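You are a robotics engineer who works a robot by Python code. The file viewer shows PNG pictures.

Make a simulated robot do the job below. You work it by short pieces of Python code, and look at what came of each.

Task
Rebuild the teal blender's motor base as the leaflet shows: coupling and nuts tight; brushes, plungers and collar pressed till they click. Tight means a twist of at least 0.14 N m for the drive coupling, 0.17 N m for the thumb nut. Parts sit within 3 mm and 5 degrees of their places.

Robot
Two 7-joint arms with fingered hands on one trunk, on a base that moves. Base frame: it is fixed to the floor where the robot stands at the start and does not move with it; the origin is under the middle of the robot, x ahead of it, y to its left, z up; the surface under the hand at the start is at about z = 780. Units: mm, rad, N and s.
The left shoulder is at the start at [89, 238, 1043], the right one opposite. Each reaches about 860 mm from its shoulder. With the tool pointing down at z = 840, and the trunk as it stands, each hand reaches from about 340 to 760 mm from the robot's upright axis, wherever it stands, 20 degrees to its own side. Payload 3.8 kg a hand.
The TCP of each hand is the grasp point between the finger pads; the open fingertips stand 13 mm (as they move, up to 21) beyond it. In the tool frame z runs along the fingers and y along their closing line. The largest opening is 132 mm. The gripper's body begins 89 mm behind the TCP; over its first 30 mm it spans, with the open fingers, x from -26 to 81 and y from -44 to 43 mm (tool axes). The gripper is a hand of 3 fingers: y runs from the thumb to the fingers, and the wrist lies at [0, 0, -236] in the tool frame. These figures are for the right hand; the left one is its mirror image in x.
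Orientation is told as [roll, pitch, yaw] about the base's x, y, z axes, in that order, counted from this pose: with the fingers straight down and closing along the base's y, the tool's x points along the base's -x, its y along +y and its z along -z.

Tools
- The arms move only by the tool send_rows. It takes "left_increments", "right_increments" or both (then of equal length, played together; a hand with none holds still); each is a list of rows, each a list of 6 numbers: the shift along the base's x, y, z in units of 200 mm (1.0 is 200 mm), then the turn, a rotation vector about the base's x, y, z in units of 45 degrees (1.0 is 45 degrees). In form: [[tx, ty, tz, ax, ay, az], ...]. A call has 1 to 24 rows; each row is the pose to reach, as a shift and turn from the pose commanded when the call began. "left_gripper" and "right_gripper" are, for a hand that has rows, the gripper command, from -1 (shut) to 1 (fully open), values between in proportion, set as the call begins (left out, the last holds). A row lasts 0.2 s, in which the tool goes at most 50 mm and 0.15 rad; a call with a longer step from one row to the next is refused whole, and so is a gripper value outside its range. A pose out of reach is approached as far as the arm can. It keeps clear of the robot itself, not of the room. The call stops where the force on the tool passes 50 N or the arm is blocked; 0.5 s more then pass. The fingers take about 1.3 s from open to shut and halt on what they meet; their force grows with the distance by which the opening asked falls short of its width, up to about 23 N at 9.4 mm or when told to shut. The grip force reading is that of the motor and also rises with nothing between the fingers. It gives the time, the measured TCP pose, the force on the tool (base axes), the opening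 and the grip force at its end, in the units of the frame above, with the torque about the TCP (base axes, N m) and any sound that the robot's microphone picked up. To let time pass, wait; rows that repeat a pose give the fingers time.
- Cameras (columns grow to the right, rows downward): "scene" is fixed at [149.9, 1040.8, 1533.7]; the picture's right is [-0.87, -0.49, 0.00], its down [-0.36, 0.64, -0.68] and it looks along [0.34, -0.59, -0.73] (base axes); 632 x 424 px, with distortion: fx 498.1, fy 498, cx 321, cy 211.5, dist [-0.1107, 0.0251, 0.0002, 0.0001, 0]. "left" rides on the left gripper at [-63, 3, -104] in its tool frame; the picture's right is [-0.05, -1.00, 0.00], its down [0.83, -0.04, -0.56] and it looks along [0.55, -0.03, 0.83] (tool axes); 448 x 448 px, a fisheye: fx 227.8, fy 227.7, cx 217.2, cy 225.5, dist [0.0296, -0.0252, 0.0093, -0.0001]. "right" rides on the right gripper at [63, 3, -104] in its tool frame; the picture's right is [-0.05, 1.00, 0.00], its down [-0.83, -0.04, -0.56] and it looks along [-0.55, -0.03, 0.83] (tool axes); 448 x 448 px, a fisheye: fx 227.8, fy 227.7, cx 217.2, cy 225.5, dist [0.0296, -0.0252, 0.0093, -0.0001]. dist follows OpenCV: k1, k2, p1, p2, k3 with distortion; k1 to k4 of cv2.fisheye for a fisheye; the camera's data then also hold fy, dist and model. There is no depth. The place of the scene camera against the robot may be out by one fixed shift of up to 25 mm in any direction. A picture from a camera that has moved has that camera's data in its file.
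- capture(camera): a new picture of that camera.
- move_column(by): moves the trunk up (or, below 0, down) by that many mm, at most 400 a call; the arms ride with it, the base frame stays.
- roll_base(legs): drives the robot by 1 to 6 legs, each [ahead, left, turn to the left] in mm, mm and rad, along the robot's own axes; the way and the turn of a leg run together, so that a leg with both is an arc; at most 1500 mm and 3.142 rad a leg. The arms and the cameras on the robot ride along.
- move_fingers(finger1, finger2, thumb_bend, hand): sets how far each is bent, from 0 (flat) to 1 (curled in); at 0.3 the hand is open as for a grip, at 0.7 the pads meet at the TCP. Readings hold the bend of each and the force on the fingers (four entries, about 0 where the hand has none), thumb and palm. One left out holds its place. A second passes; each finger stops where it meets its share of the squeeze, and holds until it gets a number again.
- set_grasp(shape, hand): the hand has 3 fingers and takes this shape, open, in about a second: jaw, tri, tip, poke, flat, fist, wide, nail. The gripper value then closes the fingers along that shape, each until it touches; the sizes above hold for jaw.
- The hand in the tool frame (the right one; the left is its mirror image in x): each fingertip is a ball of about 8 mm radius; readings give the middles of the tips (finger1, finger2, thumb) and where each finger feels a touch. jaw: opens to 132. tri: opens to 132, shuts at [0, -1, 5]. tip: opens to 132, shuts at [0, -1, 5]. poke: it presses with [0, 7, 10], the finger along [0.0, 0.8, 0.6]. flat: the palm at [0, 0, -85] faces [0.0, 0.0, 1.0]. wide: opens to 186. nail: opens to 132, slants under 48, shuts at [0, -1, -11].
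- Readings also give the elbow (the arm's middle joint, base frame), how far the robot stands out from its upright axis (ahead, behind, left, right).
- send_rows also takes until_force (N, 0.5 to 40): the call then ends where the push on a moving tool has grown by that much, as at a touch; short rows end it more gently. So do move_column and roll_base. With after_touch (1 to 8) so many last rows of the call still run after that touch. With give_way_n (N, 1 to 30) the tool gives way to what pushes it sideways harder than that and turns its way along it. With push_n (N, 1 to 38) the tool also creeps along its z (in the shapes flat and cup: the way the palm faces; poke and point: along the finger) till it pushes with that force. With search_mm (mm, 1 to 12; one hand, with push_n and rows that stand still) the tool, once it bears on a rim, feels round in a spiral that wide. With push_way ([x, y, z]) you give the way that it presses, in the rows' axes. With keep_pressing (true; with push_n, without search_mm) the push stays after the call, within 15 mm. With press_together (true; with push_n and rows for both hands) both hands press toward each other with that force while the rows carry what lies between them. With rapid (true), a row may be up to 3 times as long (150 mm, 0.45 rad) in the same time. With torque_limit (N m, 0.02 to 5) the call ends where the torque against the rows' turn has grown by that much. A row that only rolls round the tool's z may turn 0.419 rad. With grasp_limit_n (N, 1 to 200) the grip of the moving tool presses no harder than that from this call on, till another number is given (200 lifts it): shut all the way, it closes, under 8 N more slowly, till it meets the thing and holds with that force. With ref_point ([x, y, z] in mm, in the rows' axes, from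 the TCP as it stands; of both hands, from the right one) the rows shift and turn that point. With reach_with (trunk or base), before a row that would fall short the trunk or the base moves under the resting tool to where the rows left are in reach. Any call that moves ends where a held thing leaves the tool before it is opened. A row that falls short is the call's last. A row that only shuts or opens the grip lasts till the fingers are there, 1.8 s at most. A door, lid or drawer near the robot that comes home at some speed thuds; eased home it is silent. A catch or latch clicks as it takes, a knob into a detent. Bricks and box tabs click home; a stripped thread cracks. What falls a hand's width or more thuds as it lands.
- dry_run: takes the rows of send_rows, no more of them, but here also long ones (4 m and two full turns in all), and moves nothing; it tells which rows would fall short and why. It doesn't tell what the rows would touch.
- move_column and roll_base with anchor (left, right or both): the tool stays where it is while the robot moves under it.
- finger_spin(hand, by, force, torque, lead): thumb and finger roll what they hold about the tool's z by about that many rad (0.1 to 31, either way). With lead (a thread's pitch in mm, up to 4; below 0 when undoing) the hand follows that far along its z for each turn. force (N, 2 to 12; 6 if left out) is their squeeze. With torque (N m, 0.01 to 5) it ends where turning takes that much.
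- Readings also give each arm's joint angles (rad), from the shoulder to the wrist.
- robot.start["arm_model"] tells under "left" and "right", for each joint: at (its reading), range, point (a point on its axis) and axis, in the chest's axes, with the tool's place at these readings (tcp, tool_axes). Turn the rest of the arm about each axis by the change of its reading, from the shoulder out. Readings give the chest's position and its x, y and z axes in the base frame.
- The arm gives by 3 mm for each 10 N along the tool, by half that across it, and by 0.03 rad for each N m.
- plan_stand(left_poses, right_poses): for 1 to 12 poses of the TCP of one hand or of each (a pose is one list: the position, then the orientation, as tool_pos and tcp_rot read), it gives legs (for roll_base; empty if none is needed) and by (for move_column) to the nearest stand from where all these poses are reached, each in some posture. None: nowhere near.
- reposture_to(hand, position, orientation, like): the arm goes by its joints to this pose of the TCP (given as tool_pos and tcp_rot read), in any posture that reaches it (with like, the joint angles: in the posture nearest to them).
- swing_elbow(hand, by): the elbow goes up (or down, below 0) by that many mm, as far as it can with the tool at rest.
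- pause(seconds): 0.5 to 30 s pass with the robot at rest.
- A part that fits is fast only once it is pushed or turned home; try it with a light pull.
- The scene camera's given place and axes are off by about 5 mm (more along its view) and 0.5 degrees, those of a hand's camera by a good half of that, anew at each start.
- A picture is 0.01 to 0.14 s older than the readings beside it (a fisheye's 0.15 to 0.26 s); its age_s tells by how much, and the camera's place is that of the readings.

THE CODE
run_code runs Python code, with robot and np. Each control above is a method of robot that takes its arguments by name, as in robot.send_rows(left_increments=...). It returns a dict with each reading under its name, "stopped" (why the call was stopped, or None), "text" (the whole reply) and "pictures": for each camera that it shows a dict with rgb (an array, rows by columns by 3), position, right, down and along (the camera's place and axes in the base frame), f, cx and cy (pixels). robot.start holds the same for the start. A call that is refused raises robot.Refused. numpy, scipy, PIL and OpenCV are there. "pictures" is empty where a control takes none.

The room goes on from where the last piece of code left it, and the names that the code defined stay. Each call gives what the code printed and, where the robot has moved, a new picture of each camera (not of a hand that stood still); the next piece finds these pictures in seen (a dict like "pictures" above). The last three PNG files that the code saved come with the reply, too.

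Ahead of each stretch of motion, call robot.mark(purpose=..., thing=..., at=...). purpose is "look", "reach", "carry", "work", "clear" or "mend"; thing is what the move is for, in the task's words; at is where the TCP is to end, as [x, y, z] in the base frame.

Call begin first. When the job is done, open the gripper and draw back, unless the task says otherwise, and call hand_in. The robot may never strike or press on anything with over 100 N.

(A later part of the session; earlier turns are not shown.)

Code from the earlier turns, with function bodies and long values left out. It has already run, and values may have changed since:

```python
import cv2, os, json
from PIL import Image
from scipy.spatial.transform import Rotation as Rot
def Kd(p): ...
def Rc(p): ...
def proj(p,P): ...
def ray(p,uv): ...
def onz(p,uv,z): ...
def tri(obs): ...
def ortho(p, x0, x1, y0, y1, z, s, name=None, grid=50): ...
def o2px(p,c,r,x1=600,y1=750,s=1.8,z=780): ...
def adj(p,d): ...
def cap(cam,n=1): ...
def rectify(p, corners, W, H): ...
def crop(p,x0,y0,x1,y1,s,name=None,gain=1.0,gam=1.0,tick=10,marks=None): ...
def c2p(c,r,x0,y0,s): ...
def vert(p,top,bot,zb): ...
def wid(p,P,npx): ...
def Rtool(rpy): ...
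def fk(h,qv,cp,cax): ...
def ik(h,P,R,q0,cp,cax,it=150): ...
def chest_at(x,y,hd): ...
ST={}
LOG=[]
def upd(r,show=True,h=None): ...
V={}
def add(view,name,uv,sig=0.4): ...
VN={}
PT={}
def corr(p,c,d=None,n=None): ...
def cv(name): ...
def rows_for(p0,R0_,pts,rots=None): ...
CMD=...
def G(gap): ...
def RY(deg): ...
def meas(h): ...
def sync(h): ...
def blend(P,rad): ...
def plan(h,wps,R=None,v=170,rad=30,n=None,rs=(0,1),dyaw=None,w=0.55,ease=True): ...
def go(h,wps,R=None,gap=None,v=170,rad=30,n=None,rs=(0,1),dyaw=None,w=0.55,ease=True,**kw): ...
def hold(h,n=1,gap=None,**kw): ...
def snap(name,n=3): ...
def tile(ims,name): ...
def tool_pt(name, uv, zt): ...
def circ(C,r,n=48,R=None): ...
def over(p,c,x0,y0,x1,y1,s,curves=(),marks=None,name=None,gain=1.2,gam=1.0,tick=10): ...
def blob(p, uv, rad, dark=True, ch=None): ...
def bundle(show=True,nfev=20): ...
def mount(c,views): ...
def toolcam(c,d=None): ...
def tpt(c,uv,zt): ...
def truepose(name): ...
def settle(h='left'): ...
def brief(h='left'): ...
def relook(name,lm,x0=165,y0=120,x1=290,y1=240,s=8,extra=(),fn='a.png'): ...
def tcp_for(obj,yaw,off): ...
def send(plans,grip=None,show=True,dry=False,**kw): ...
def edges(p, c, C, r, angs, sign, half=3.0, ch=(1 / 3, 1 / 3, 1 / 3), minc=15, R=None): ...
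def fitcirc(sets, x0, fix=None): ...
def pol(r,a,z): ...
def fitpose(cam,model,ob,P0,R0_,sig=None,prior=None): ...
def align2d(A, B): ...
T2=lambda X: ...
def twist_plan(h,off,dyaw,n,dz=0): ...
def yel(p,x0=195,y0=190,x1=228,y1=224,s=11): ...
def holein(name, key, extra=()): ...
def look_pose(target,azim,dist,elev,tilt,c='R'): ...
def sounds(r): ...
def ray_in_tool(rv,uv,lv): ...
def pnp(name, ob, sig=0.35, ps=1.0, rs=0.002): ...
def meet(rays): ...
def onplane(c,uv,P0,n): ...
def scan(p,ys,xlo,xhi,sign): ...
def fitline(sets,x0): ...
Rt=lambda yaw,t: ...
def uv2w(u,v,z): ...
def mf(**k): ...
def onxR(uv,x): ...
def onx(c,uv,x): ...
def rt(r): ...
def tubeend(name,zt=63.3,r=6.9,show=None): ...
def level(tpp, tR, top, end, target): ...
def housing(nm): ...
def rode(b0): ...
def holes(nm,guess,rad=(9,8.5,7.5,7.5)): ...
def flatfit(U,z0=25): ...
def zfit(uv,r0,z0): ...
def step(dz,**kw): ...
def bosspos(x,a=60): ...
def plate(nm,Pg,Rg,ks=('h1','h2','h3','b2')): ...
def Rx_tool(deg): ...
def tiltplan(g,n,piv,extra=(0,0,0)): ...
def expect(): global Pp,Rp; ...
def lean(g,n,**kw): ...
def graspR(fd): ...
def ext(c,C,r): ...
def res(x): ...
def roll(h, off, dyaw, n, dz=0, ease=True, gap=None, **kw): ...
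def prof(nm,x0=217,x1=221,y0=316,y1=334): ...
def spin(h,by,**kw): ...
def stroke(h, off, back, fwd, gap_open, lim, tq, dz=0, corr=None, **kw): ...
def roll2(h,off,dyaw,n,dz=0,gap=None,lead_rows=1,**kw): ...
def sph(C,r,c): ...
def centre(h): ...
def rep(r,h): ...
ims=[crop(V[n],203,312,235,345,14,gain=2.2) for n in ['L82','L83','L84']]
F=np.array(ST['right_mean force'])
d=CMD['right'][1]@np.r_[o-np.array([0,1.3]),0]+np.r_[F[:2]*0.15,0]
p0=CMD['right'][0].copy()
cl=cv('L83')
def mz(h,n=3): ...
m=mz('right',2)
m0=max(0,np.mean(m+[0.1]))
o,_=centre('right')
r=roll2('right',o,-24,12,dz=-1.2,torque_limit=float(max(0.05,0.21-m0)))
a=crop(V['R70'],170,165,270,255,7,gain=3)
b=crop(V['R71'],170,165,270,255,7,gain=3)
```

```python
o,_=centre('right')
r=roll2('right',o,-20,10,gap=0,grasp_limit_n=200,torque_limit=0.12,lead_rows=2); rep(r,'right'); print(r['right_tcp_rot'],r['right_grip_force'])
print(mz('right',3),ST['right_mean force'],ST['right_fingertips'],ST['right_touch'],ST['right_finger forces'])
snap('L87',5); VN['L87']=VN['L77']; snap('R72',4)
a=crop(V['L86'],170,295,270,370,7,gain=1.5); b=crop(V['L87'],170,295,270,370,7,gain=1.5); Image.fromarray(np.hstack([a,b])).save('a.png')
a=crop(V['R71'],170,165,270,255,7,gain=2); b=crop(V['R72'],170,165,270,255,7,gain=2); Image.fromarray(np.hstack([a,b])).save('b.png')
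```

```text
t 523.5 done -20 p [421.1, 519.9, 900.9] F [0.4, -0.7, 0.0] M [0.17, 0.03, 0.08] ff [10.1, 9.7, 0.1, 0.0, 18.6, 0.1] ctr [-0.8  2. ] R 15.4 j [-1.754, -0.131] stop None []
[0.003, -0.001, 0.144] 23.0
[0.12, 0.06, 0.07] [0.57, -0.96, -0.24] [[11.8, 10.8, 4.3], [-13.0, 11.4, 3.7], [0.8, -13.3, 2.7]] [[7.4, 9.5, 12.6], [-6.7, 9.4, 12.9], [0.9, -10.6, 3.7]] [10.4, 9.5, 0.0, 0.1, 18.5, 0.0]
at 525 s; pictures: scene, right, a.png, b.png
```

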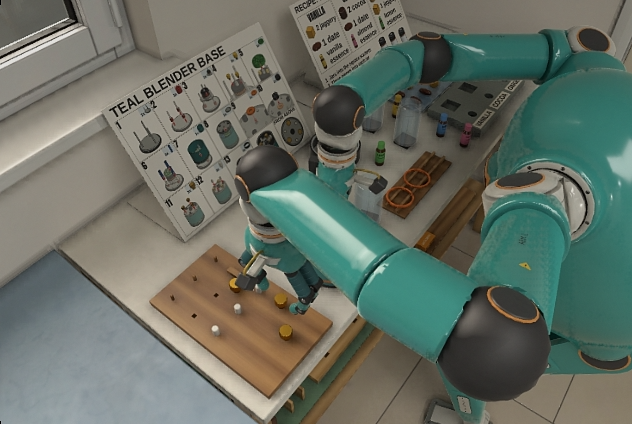

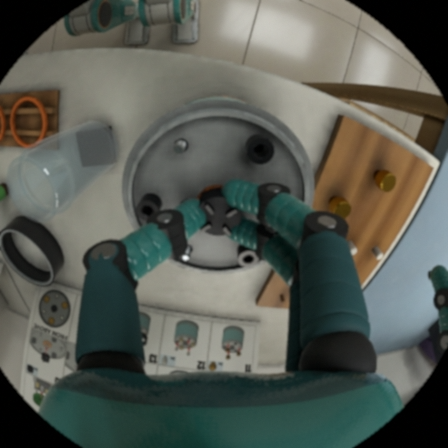

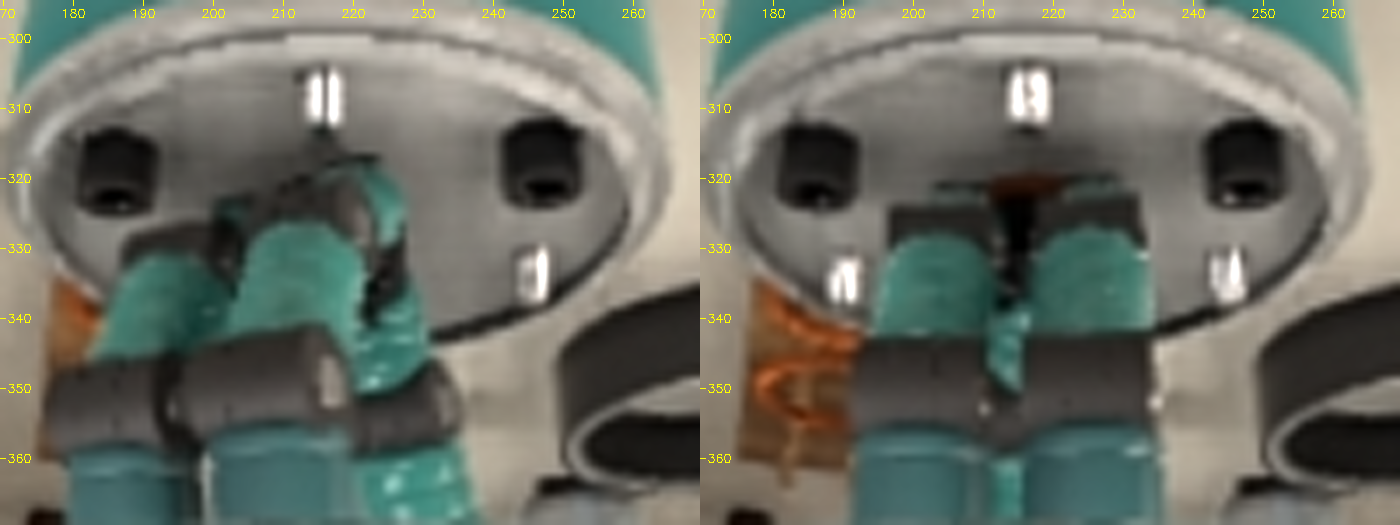

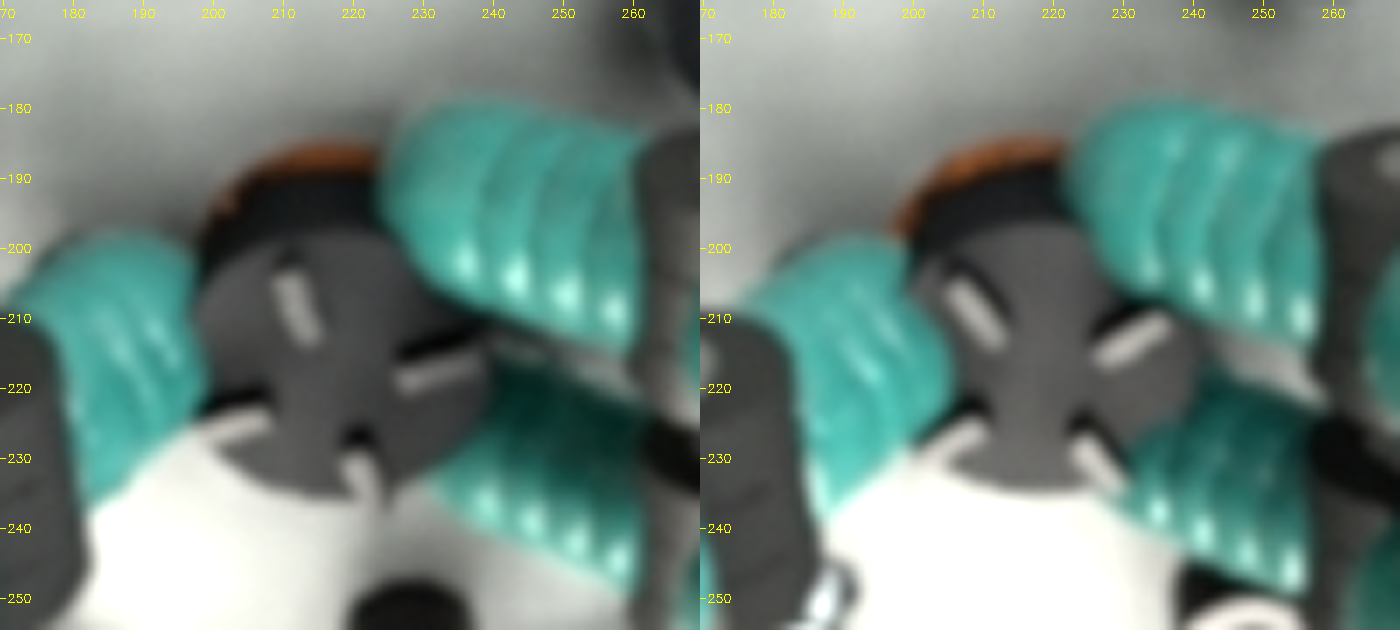

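```python
def topview(nm,C,z,half=16,s=14,gain=2.5):
    c=cv(nm); xs=np.arange(-half*s,half*s)/s; X,Y=np.meshgrid(xs,-xs)
    P=np.c_[C[0]+X.ravel(),C[1]+Y.ravel(),np.full(X.size,z)]; uv=proj(c,P).astype(np.float32).reshape(X.shape+(2,))
    im=cv2.remap(V[nm]['flt'].astype(np.float32),uv[...,0],uv[...,1],cv2.INTER_CUBIC)
    m=np.median(im[np.hypot(X,Y)<10]); return np.clip(im*90/m,0,255).astype(np.uint8)
ims=[]
for nm,uv in [('R68',[219.5,218.5]),('R69',[217.3,219.3]),('R70',[217.9,214.3]),('R71',[218.9,216.7]),('R72',[219.0,215.6])]:
    C=onz(cv(nm),np.array([uv]),903.0)[0]; im=topview(nm,C,903.0,half=15,s=10).copy()
    for a in (0,90,180,270): cv2.line(im,(150,150),(int(150+140*np.cos(np.radians(a+50))),int(150-140*np.sin(np.radians(a+50)))),(255,0,255),1)
    ims.append(im); print(nm,C,np.degrees(np.arctan2(-V[nm]['tR'][1,0],-V[nm]['tR'][0,0])))
Image.fromarray(np.hstack(ims)).save('a.png')
```

```text
R68 [419.95 520.77 903.  ] 101.06975506107723
R69 [421.18 521.54 903.  ] 51.85268045933951
R70 [420.93 521.17 903.  ] 52.25375091593108
R71 [420.08 521.16 903.  ] 28.418706638488832
R72 [420.33 521.12 903.  ] 8.136000690857687
at 525 s; pictures: a.png
```

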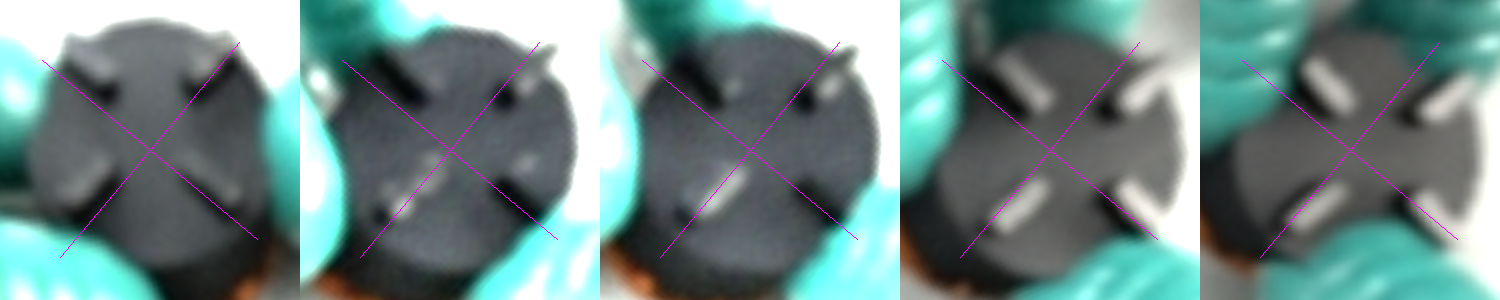

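```python
o=np.array([-0.6,1.6])
r=roll2('right',o,-12,6,torque_limit=0.22); rep(r,'right'); print(r['right_tcp_rot'])
print(mz('right',2),ST['right_mean force'],ST['right_fingertips'],ST['right_touch'],ST['right_finger forces'],ST['right_moment'])
snap('L88',5); VN['L88']=VN['L77']; snap('R73',4)
a=crop(V['L87'],170,295,270,370,7,gain=1.5); b=crop(V['L88'],170,295,270,370,7,gain=1.5); Image.fromarray(np.hstack([a,b])).save('a.png')
a=crop(V['R72'],170,165,270,255,7,gain=2); b=crop(V['R73'],170,165,270,255,7,gain=2); Image.fromarray(np.hstack([a,b])).save('b.png')
```

```text
t 526.8 done -12 p [421.0, 519.7, 900.9] F [0.8, -1.1, 0.5] M [0.16, 0.04, 0.21] ff [15.6, 8.2, 0.1, 0.0, 20.9, 0.0] ctr [0.9 1.5] R 14.8 j [-1.759, 0.075] stop None []
[0.002, -0.001, -0.062]
[0.17, 0.18] [-0.57, -0.78, -0.18] [[11.4, 11.9, 3.6], [-11.4, 9.7, 4.5], [0.8, -13.3, 2.7]] [[8.6, 10.7, 8.8], [-6.9, 9.0, 11.3], [1.4, -11.1, 3.5]] [15.1, 7.7, 0.0, 0.1, 19.9, 0.0] [0.14, 0.02, 0.18]
at 528 s; pictures: scene, right, a.png, b.png
```

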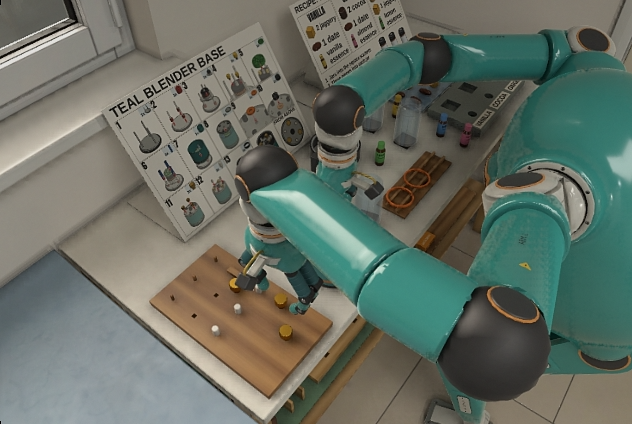

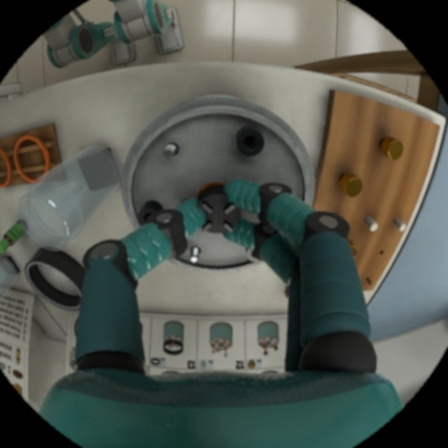

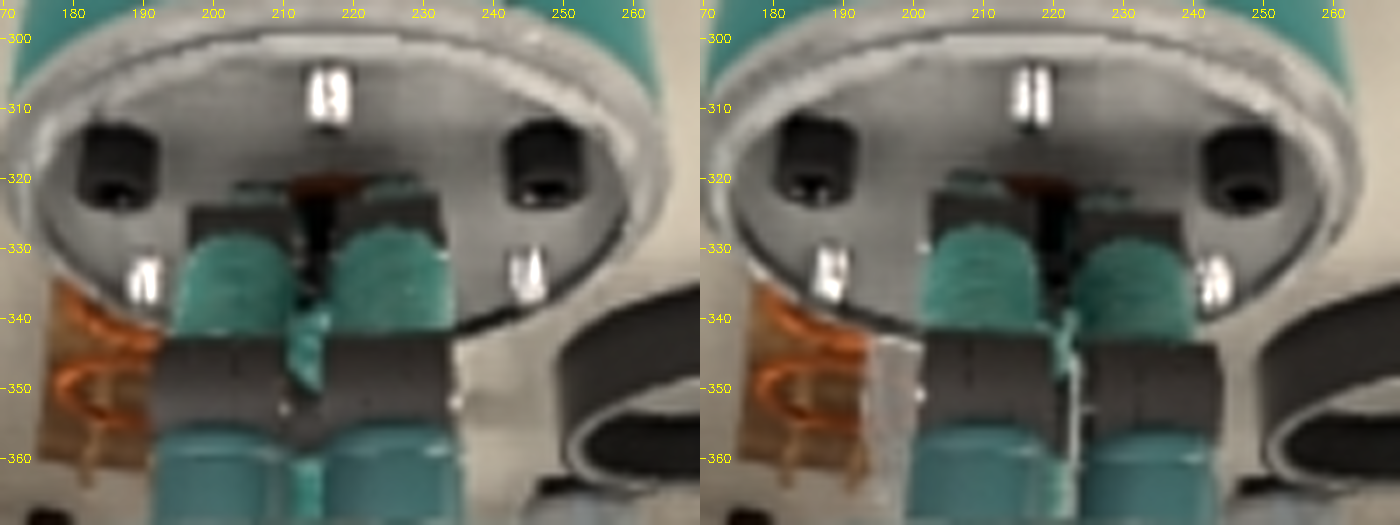

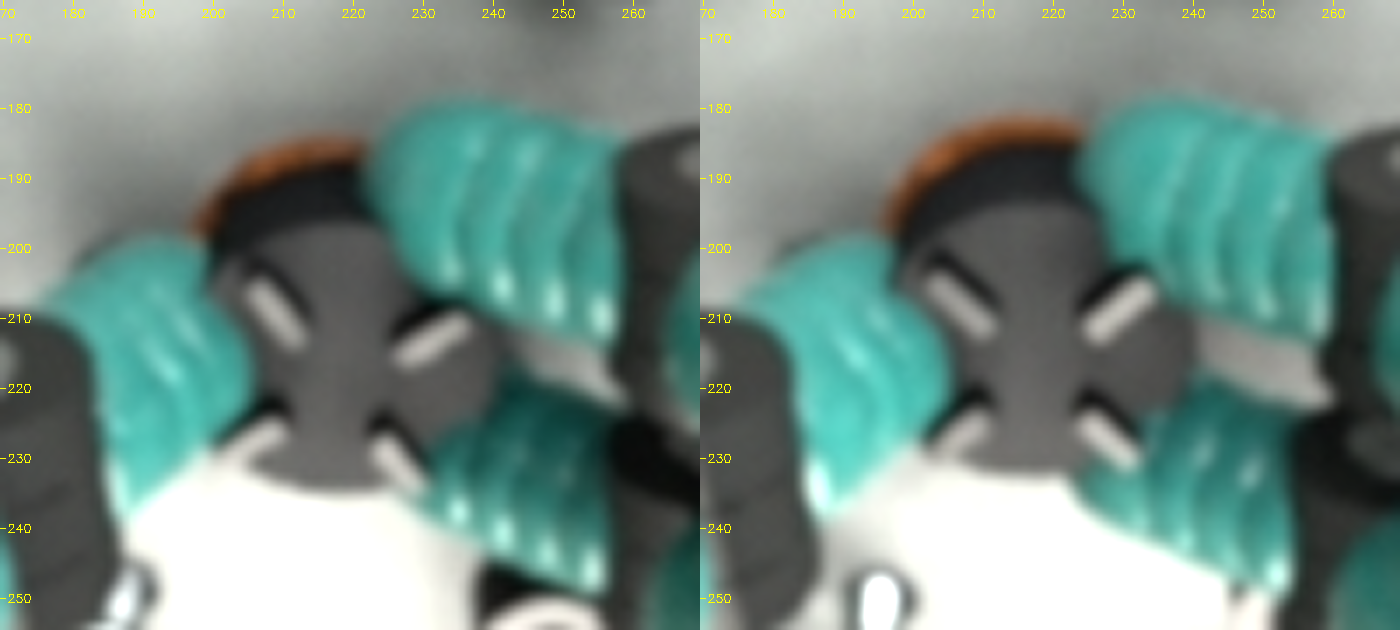

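```python
o=np.array([0.3,1.5])
r=roll2('right',o,-8,6,torque_limit=0.1,push_n=6); rep(r,'right'); print(r['right_tcp_rot'],r['right_touch'])
print(mz('right',2),ST['right_mean force'],ST['right_fingertips'],ST['right_touch'],ST['right_finger forces'],ST['right_moment'])
snap('L89',5); VN['L89']=VN['L77']; snap('R74',4)
a=crop(V['L88'],170,295,270,370,7,gain=1.5); b=crop(V['L89'],170,295,270,370,7,gain=1.5); Image.fromarray(np.hstack([a,b])).save('a.png')
a=crop(V['R73'],170,165,270,255,7,gain=2); b=crop(V['R74'],170,165,270,255,7,gain=2); Image.fromarray(np.hstack([a,b])).save('b.png')
```

```text
t 529.3 done -8 p [423.0, 520.1, 901.4] F [3.4, -1.9, 5.3] M [0.16, 0.07, 0.12] ff [19.1, 6.8, 0.0, 0.0, 21.7, 0.0] ctr [2.2 1.1] R 14.9 j [-1.761, 0.218] stop None []
[0.007, -0.004, -0.21] [[8.0, 10.9, 11.1], [-7.5, 2.6, 6.5], [1.3, -10.8, 4.3]]
[0.06, 0.06] [2.75, -2.69, 6.55] [[11.8, 12.5, 3.5], [-12.3, 4.3, 2.4], [0.3, -13.6, 3.1]] [[8.4, 11.5, 10.7], [-7.3, 2.6, 6.4], [0.3, -11.3, 2.9]] [18.8, 4.5, 0.1, 0.1, 20.3, 0.0] [0.16, 0.05, 0.06]
at 530 s; pictures: scene, right, a.png, b.png
```

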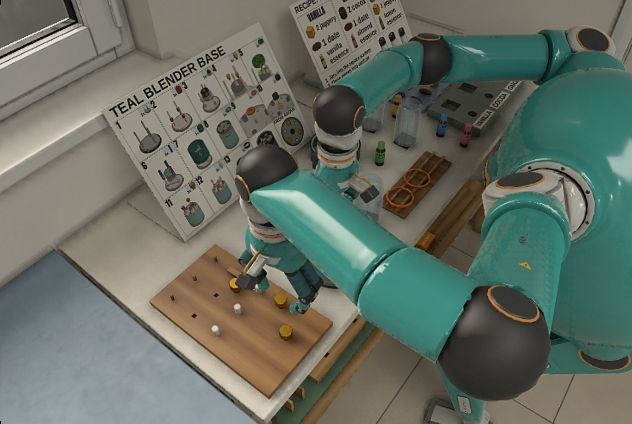

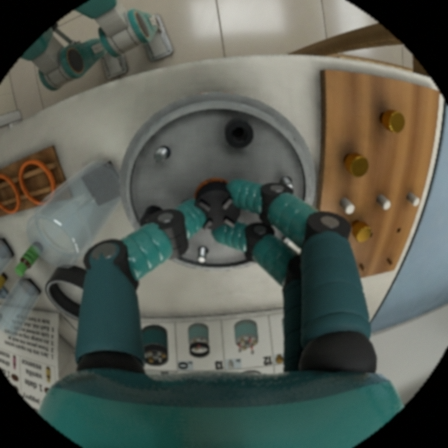

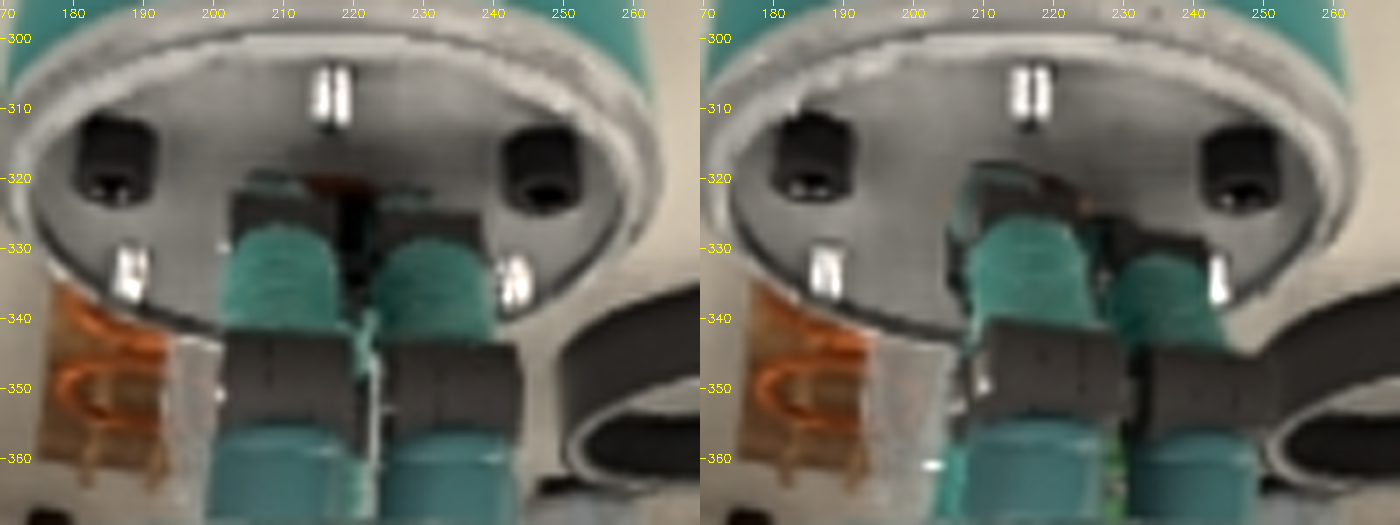

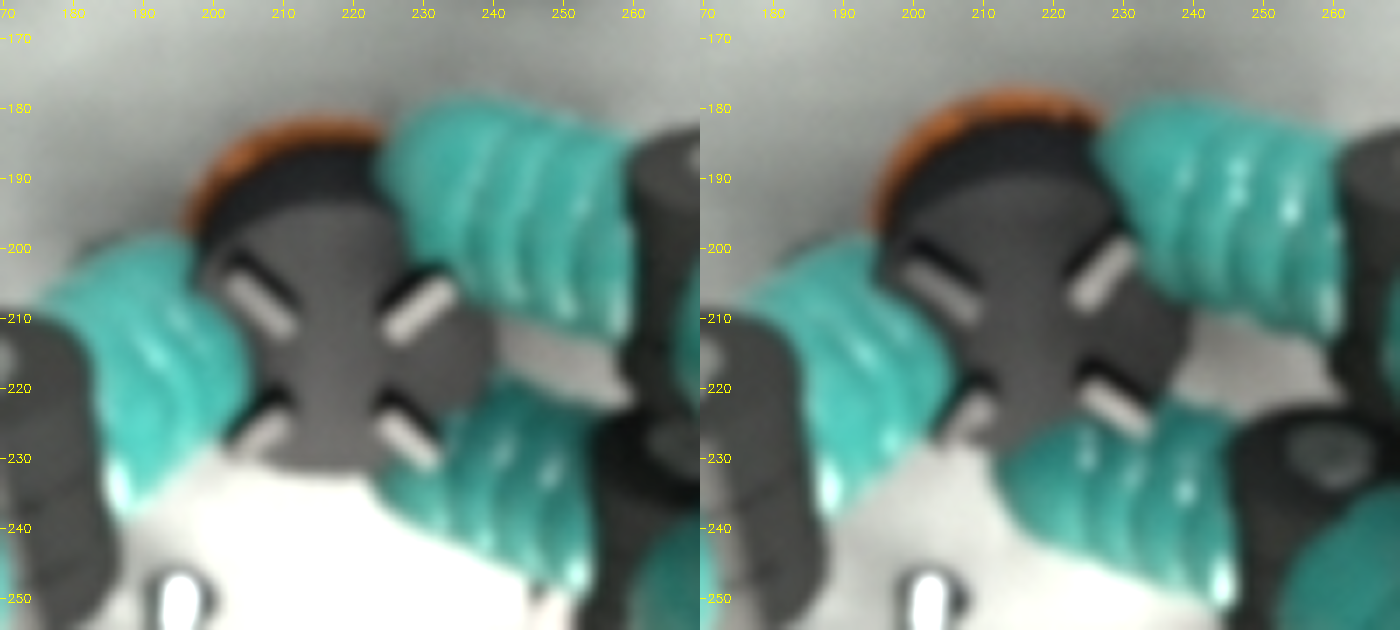

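```python
p0=CMD['right'][0].copy()
robot.mark(purpose='clear',thing='drive coupling',at=[480,335,938])
r=send({'right':(np.array([p0+[0,0,1.5]]*2),np.zeros((2,3)))},{'right':G(30)},show=False); brief('right'); print(r['right_fingertips'],sounds(r))
r=go('right',[[p0[0],p0[1],945],[480,335,936]],RY(108),rad=25,n=22,rs=(0.15,1),show=False); brief('right'); print(r['right_joint angles'],r['right_elbow'])
settle(); snap('L90',6); VN['L90']=VN['L77']; snap('R75',5)
a=crop(V['L90'],170,290,270,360,8,gain=1.5); b=crop(V['R75'],170,285,270,355,8,gain=1.5); Image.fromarray(np.hstack([a,b])).save('a.png')
cl=cv('L68'); C=PT['nut3']
over(V['L68'],cl,198,238,248,290,14,curves=[circ(C,11,24),circ(C-[0,0,12],11,24),circ([C[0],C[1],794.3],6,24)],name='b.png',gain=1.6);
```

```text
right [422.0, 521.5, 900.3] cmd [420.2  521.29 902.9 ] F [1.0, 0.7, 4.3] gap 25.9 ff [0.9, 0.1, 0.0, 0.0, 2.2, 0.1] stop None t 531.2
[[11.3, 19.0, 4.0], [-12.2, 14.6, 2.5], [-0.4, -19.6, 3.2]] []
  right [481.4, 334.3, 932.8] cmd [480. 335. 936.] F [-0.9, 0.3, -0.4] gap 29.1 ff [0.1, 0.0, 0.1, 0.1, 0.0, 0.0] stop None t 536.1
[2.168, 0.538, -1.147, 1.632, 1.716, -1.742, -1.862] [456.9, 37.9, 1111.9]
at 537 s; pictures: scene, right, a.png, b.png
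```

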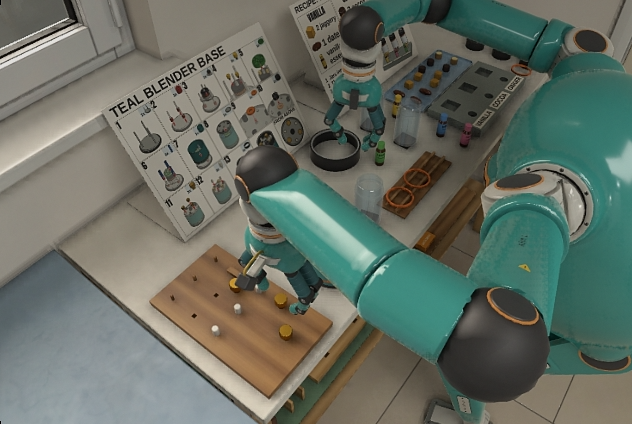

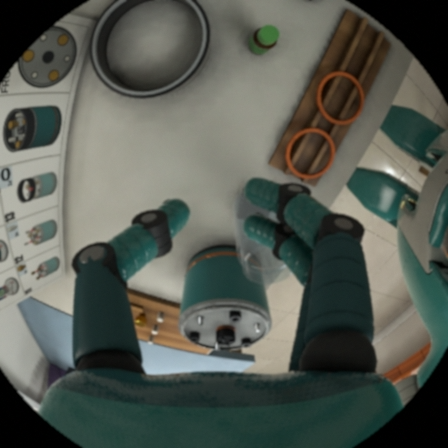

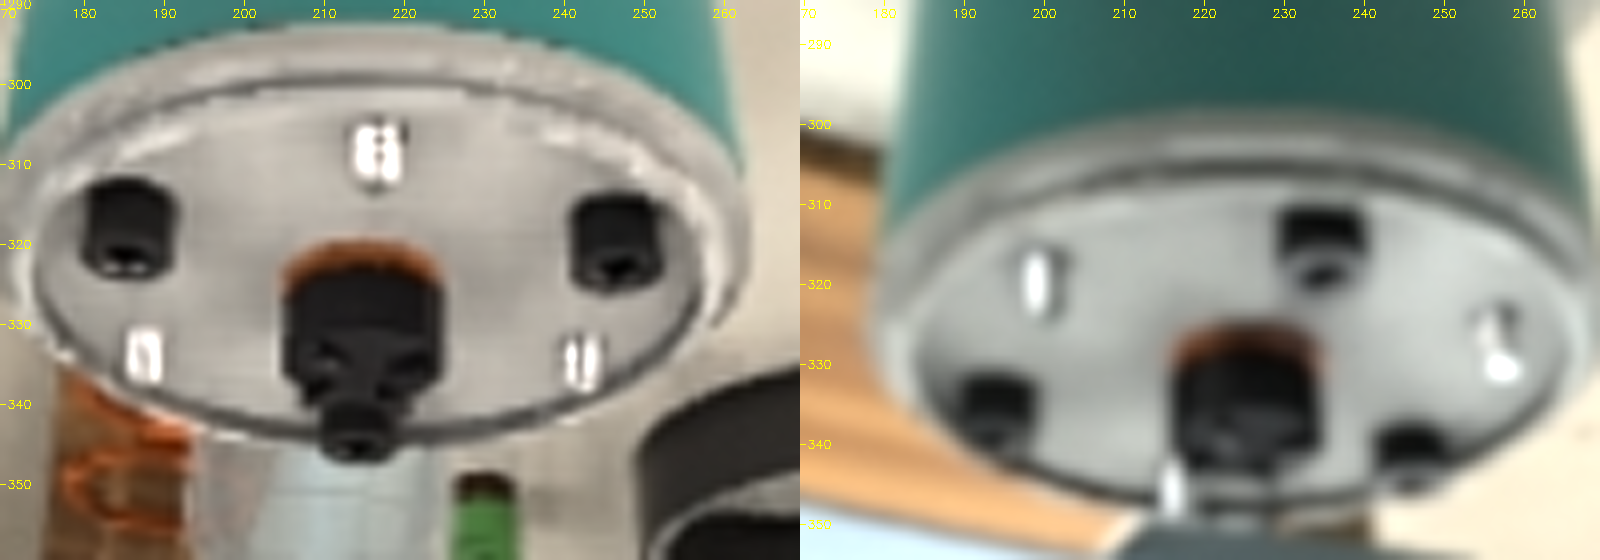

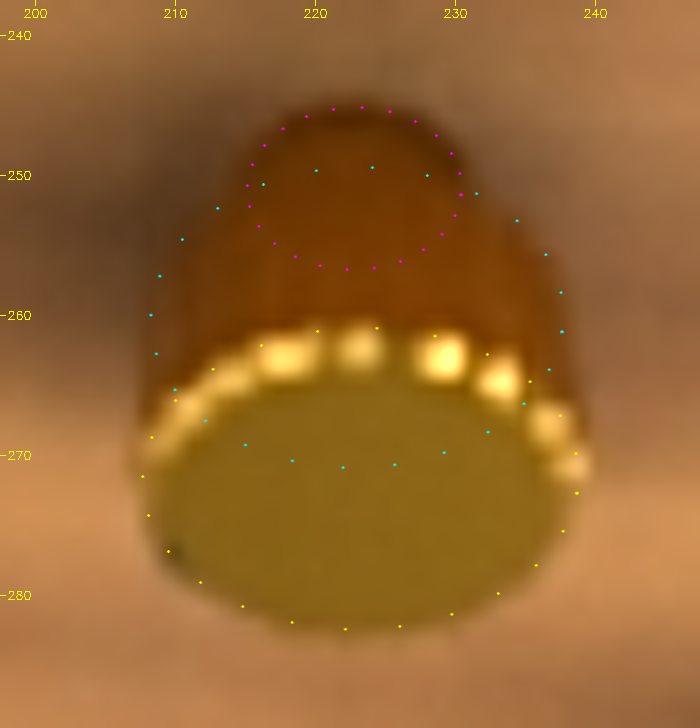

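```python
print(ST["left joints allow a turn about the tool's z of"],ST['left_joint angles'])
p=V['L90']; cl=cv('L90'); ob={}
for kk in ['wh1','wh2','wh3']: ob[kk]=blob(p,proj(cl,PT[kk][None])[0],7,False)[0]
ob['nut3']=blob(p,proj(cl,PT['nut3'][None])[0],16,True)[0]+[0,0.3]
ob['tc1']=None; ob.pop('tc1')
tp,tR=pnp('L90',ob,sig=0.5,ps=4); print(tp,np.degrees(Rot.from_matrix(tR@RY(90).T).as_rotvec()),CMD['left'][0])
tgt=np.r_[tcp_for(PT['nut3'],90,(0,1.8)),817.3]; d=tgt-tp; print(tgt,d)
robot.mark(purpose='reach',thing='thumb nut',at=tgt.tolist())
r=go('left',[CMD['left'][0]+d+[0,0,20]],n=6,gap=40,show=False); brief('left'); settle(); snap('L91',3)
k=toolcam('L'); zt=20.0
over(V['L91'],k,170,160,270,250,9,curves=[circ([0,1.8,zt],11),circ([0,1.8,zt+12],11)],name='a.png',gain=1.5);
```

```text
[3.316, -2.618] [1.573, 2.164, -1.014, 2.087, -1.155, 1.484, 0.394]
L90 pnp [ 1.24 -0.48 -1.32] [-0.01  0.01  0.04] [-0.2  0.3 -0.2 -0.3 -0.1 -0.6  0.5  0.5]
[410.91 707.04 928.72] [-0.49  0.07  0.09] [408.7 704.2 932. ]
[411.49 707.69 817.3 ] [   0.58    0.66 -111.42]
  left [409.7, 707.3, 839.3] cmd [409.28 704.86 840.58] F [-0.1, 0.1, -0.3] gap 41.1 ff [0.0, 0.1, 0.0, 0.1, 0.0, 0.0] stop None t 538.3
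at 539 s; pictures: scene, left, a.png
```

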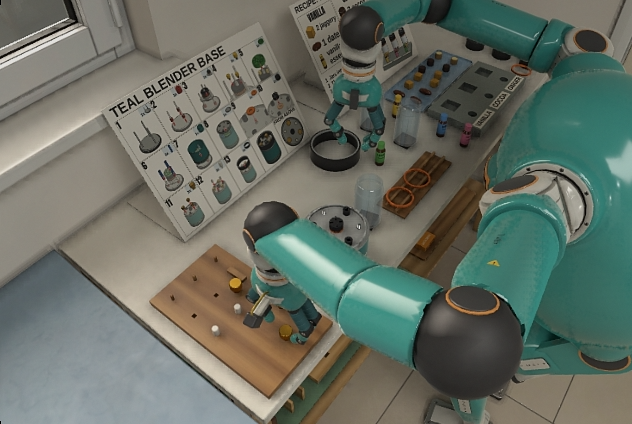

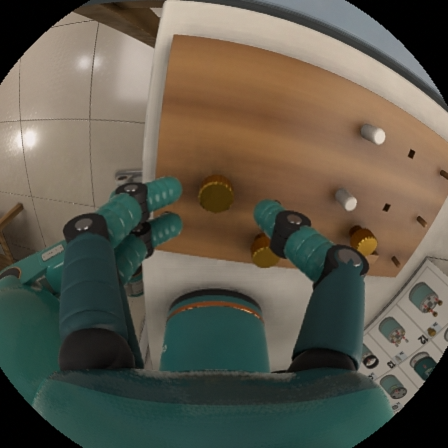

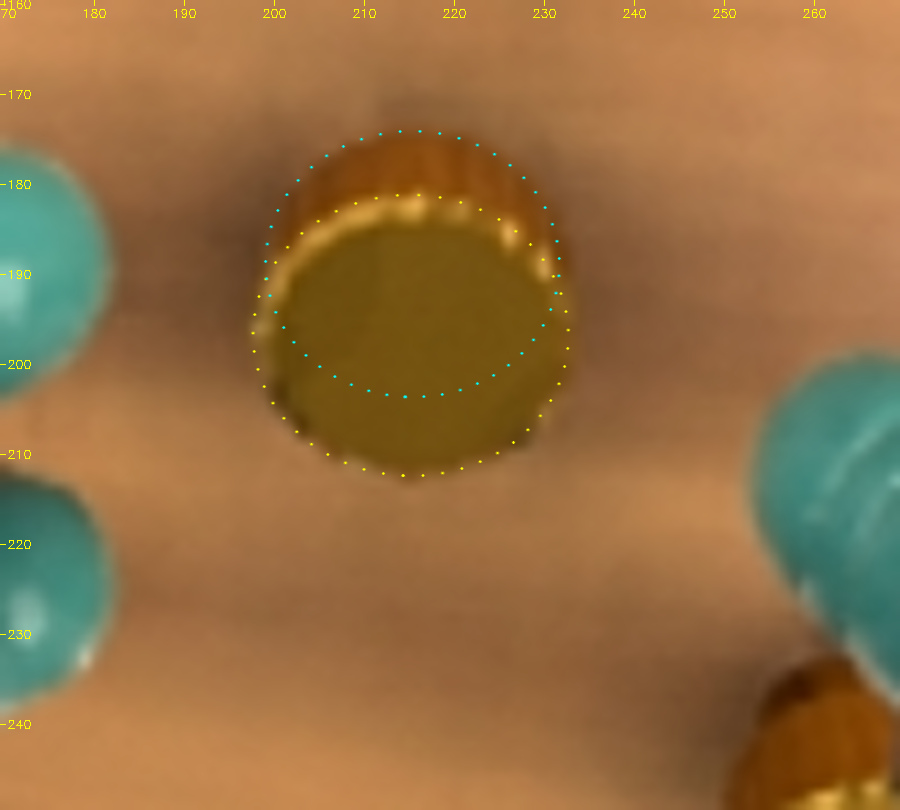

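```python
p=V['L90']; cl=cv('L90')
u={'b1':blob(p,[246.0,323.0],4,True)[0],'b2':blob(p,[185.2,321.3],4,True)[0],'b3':np.array([213.7,345.0])}
new={k:onz(cl,v[None],898.4)[0] for k,v in u.items()}; print(new)
print(align2d(np.array([PT[k] for k in new]),np.array(list(new.values()))))
r=go('left',[CMD['left'][0]+[0.3,0,-20.4]],n=4,show=False)
r=hold('left',2,gap=0,grasp_limit_n=9,show=False); rep(r,'left'); print(r['left_fingertips'],r.get('left_touch'))
snap('L92',3); k=toolcam('L')
over(V['L92'],k,170,165,270,255,9,curves=[circ([0,1.8,-0.4],11),circ([0,1.8,11.6],11),circ([0,1.8,22.6],6)],name='a.png',gain=1.5);
```

```text
{'b1': array([453.21, 546.39, 898.4 ]), 'b2': array([383.45, 545.7 , 898.4 ]), 'b3': array([417.96, 486.81, 898.4 ])}
(np.float64(-6.393569451852869), array([-2.9 ,  5.52]))
t 541.9 done 0 p [411.6, 708.2, 817.8] F [-0.6, -0.7, 0.4] M [0.02, 0.01, -0.03] ff [4.3, 3.5, 0.0, 0.0, 7.5, 0.0] ctr [1.8 0.6] R 18.4 j [1.157, 0.445] stop None []
[[-11.7, 13.1, 6.1], [11.3, 16.4, 4.5], [0.1, -17.7, 4.7]] [[-8.0, 7.9, 5.6], [8.4, 10.6, 5.4], [0.8, -9.1, 4.0]]
at 542 s; pictures: scene, left, a.png
```

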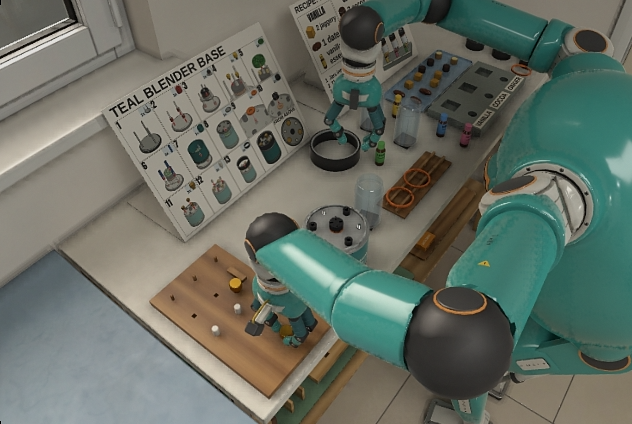

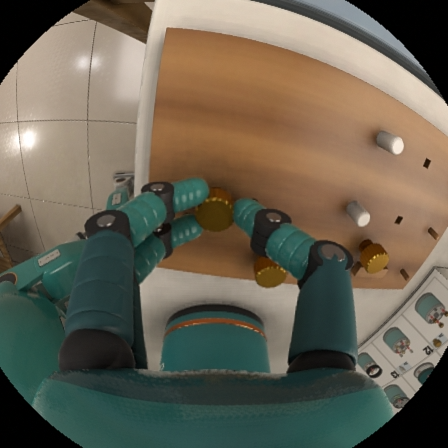

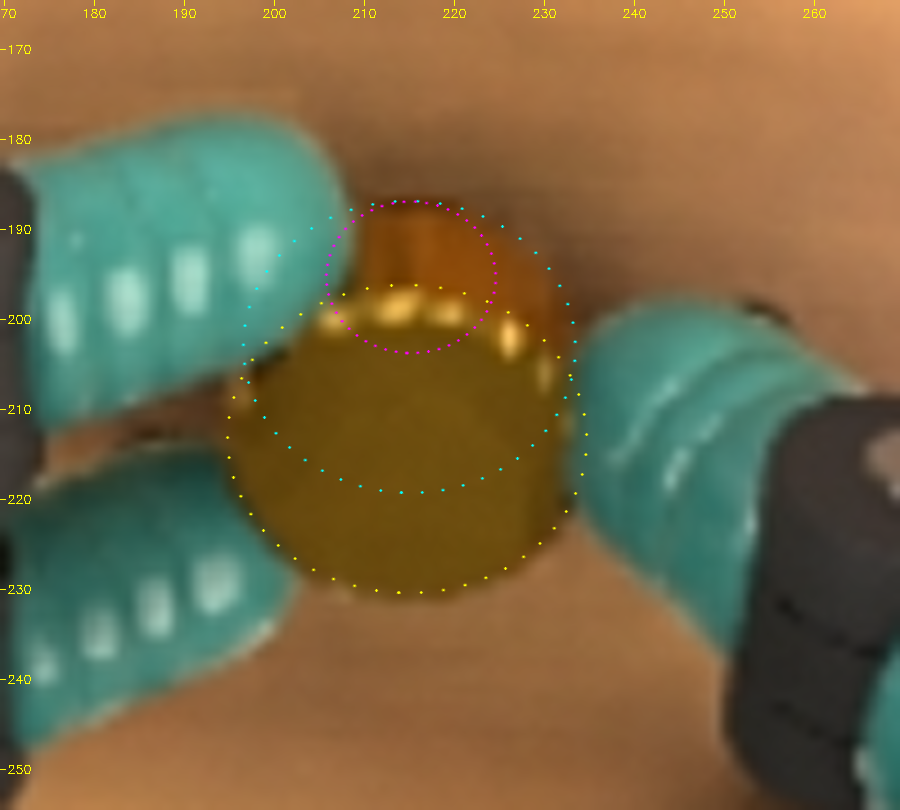

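```python
p0=CMD['left'][0].copy()
robot.mark(purpose='carry',thing='thumb nut',at=[420.1,562.5,944])
r=go('left',[[p0[0],p0[1],900],[414,640,950],[418.1,559.7,947]],RY(90),v=130,rad=50,show=False); rep(r,'left')
settle(); snap('L93',4); snap('R76',4); p=V['L93']; cl=cv('L93')
over(p,cl,110,130,330,330,5,marks=np.array([PT[k] for k in ['At','Bt','Ct','ntop','b1','b2','b3']]),name='a.png',gain=1.3);
```

```text
t 544.7 done 0 p [421.6, 562.8, 945.7] F [0.1, -0.3, 0.5] M [0.01, 0.01, -0.03] ff [4.0, 3.6, 0.0, 0.0, 7.7, 0.1] ctr [1.8 0.6] R 18.4 j [1.679, 0.998] stop None []
at 545 s; pictures: scene, left, a.png
```

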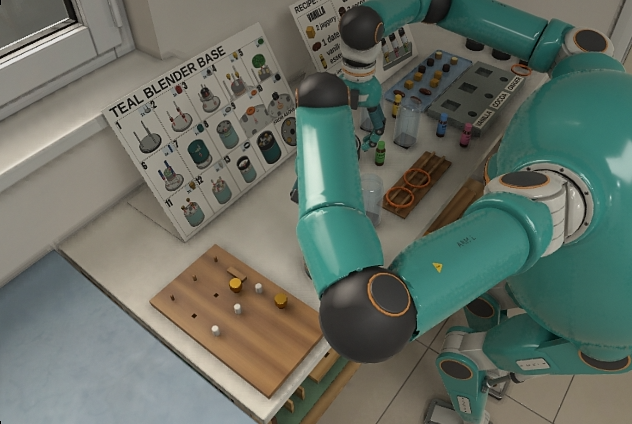

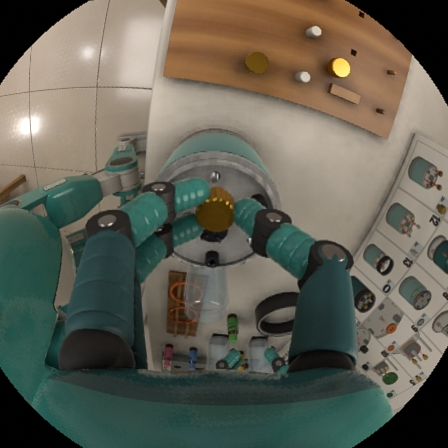

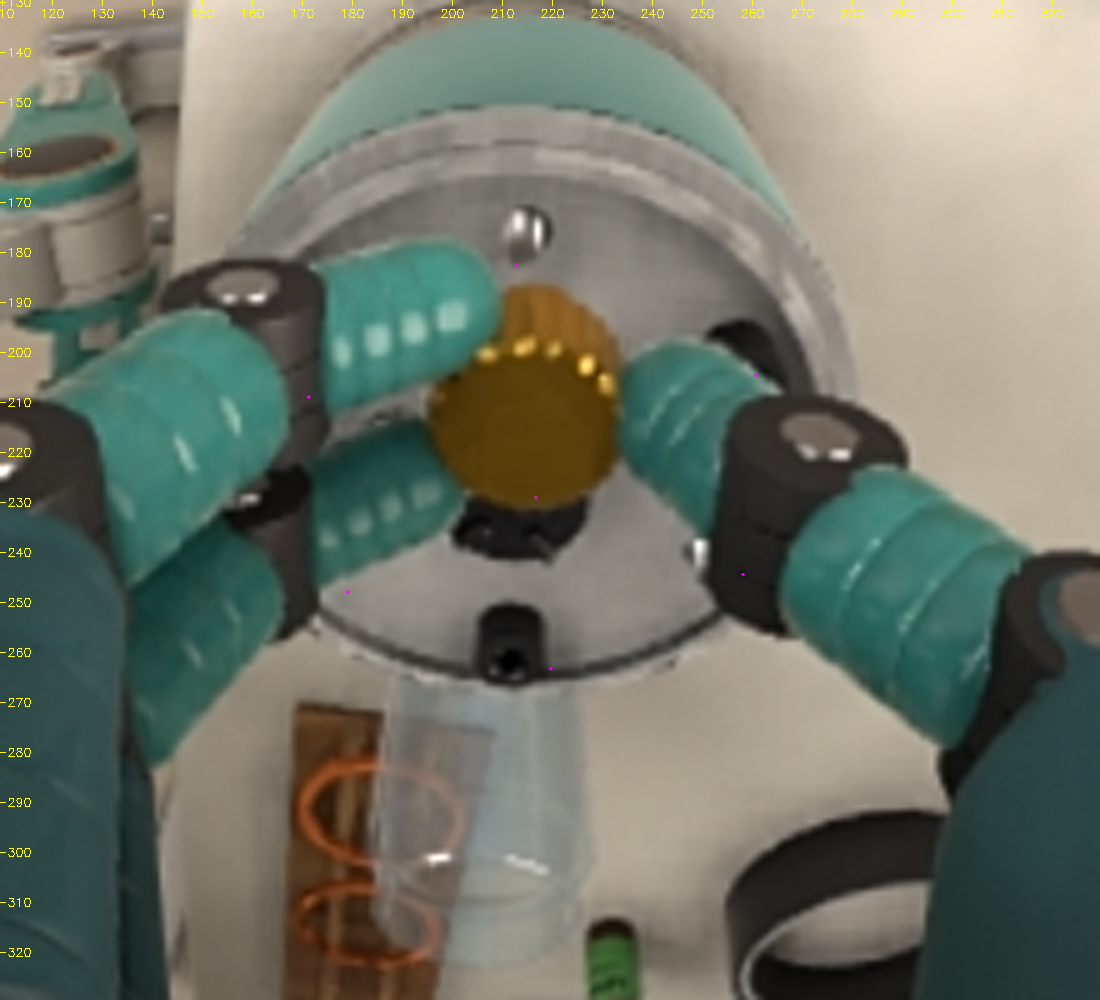

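```python
ob={}
for kk,rad,dark in [('wh1',7,False),('wh2',7,False),('nut1',13,False)]: ob[kk]=blob(p,proj(cl,PT[kk][None])[0],rad,dark,ch=(0.3,0.7,0) if kk=='nut1' else (0,0,1))[0]
print(ob,proj(cl,np.array([PT[k] for k in ['tc2','r3','r4','nut2']])))
k=toolcam('L')
a=over(p,k,190,165,242,237,10,curves=[circ([0.2,1.8,-0.4],11),circ([0.2,1.8,11.6],11),circ([0.2,1.8,22.6],6)],gain=1.5)
b=crop(p,155,66,175,86,18,gain=1.2,tick=5); b2=crop(p,160,262,215,282,18*20/55,gain=1.2,tick=5)
W=np.full((720,900,3),255,np.uint8); W[:720,:520]=a; W[:360,530:890]=b; W[370:370+b2.shape[0],530:530+b2.shape[1]]=b2
Image.fromarray(W).save('a.png')
crop(V['R76'],170,290,280,375,9,gain=1.6,name='b.png');
```

```text
{'wh1': array([304.78,  76.4 ]), 'wh2': array([315.58,  30.34]), 'nut1': array([341.13,  67.21])} [[163.06  76.03]
 [169.54 270.98]
 [208.76 276.59]
 [256.87  62.21]]
at 545 s; pictures: a.png, b.png
```

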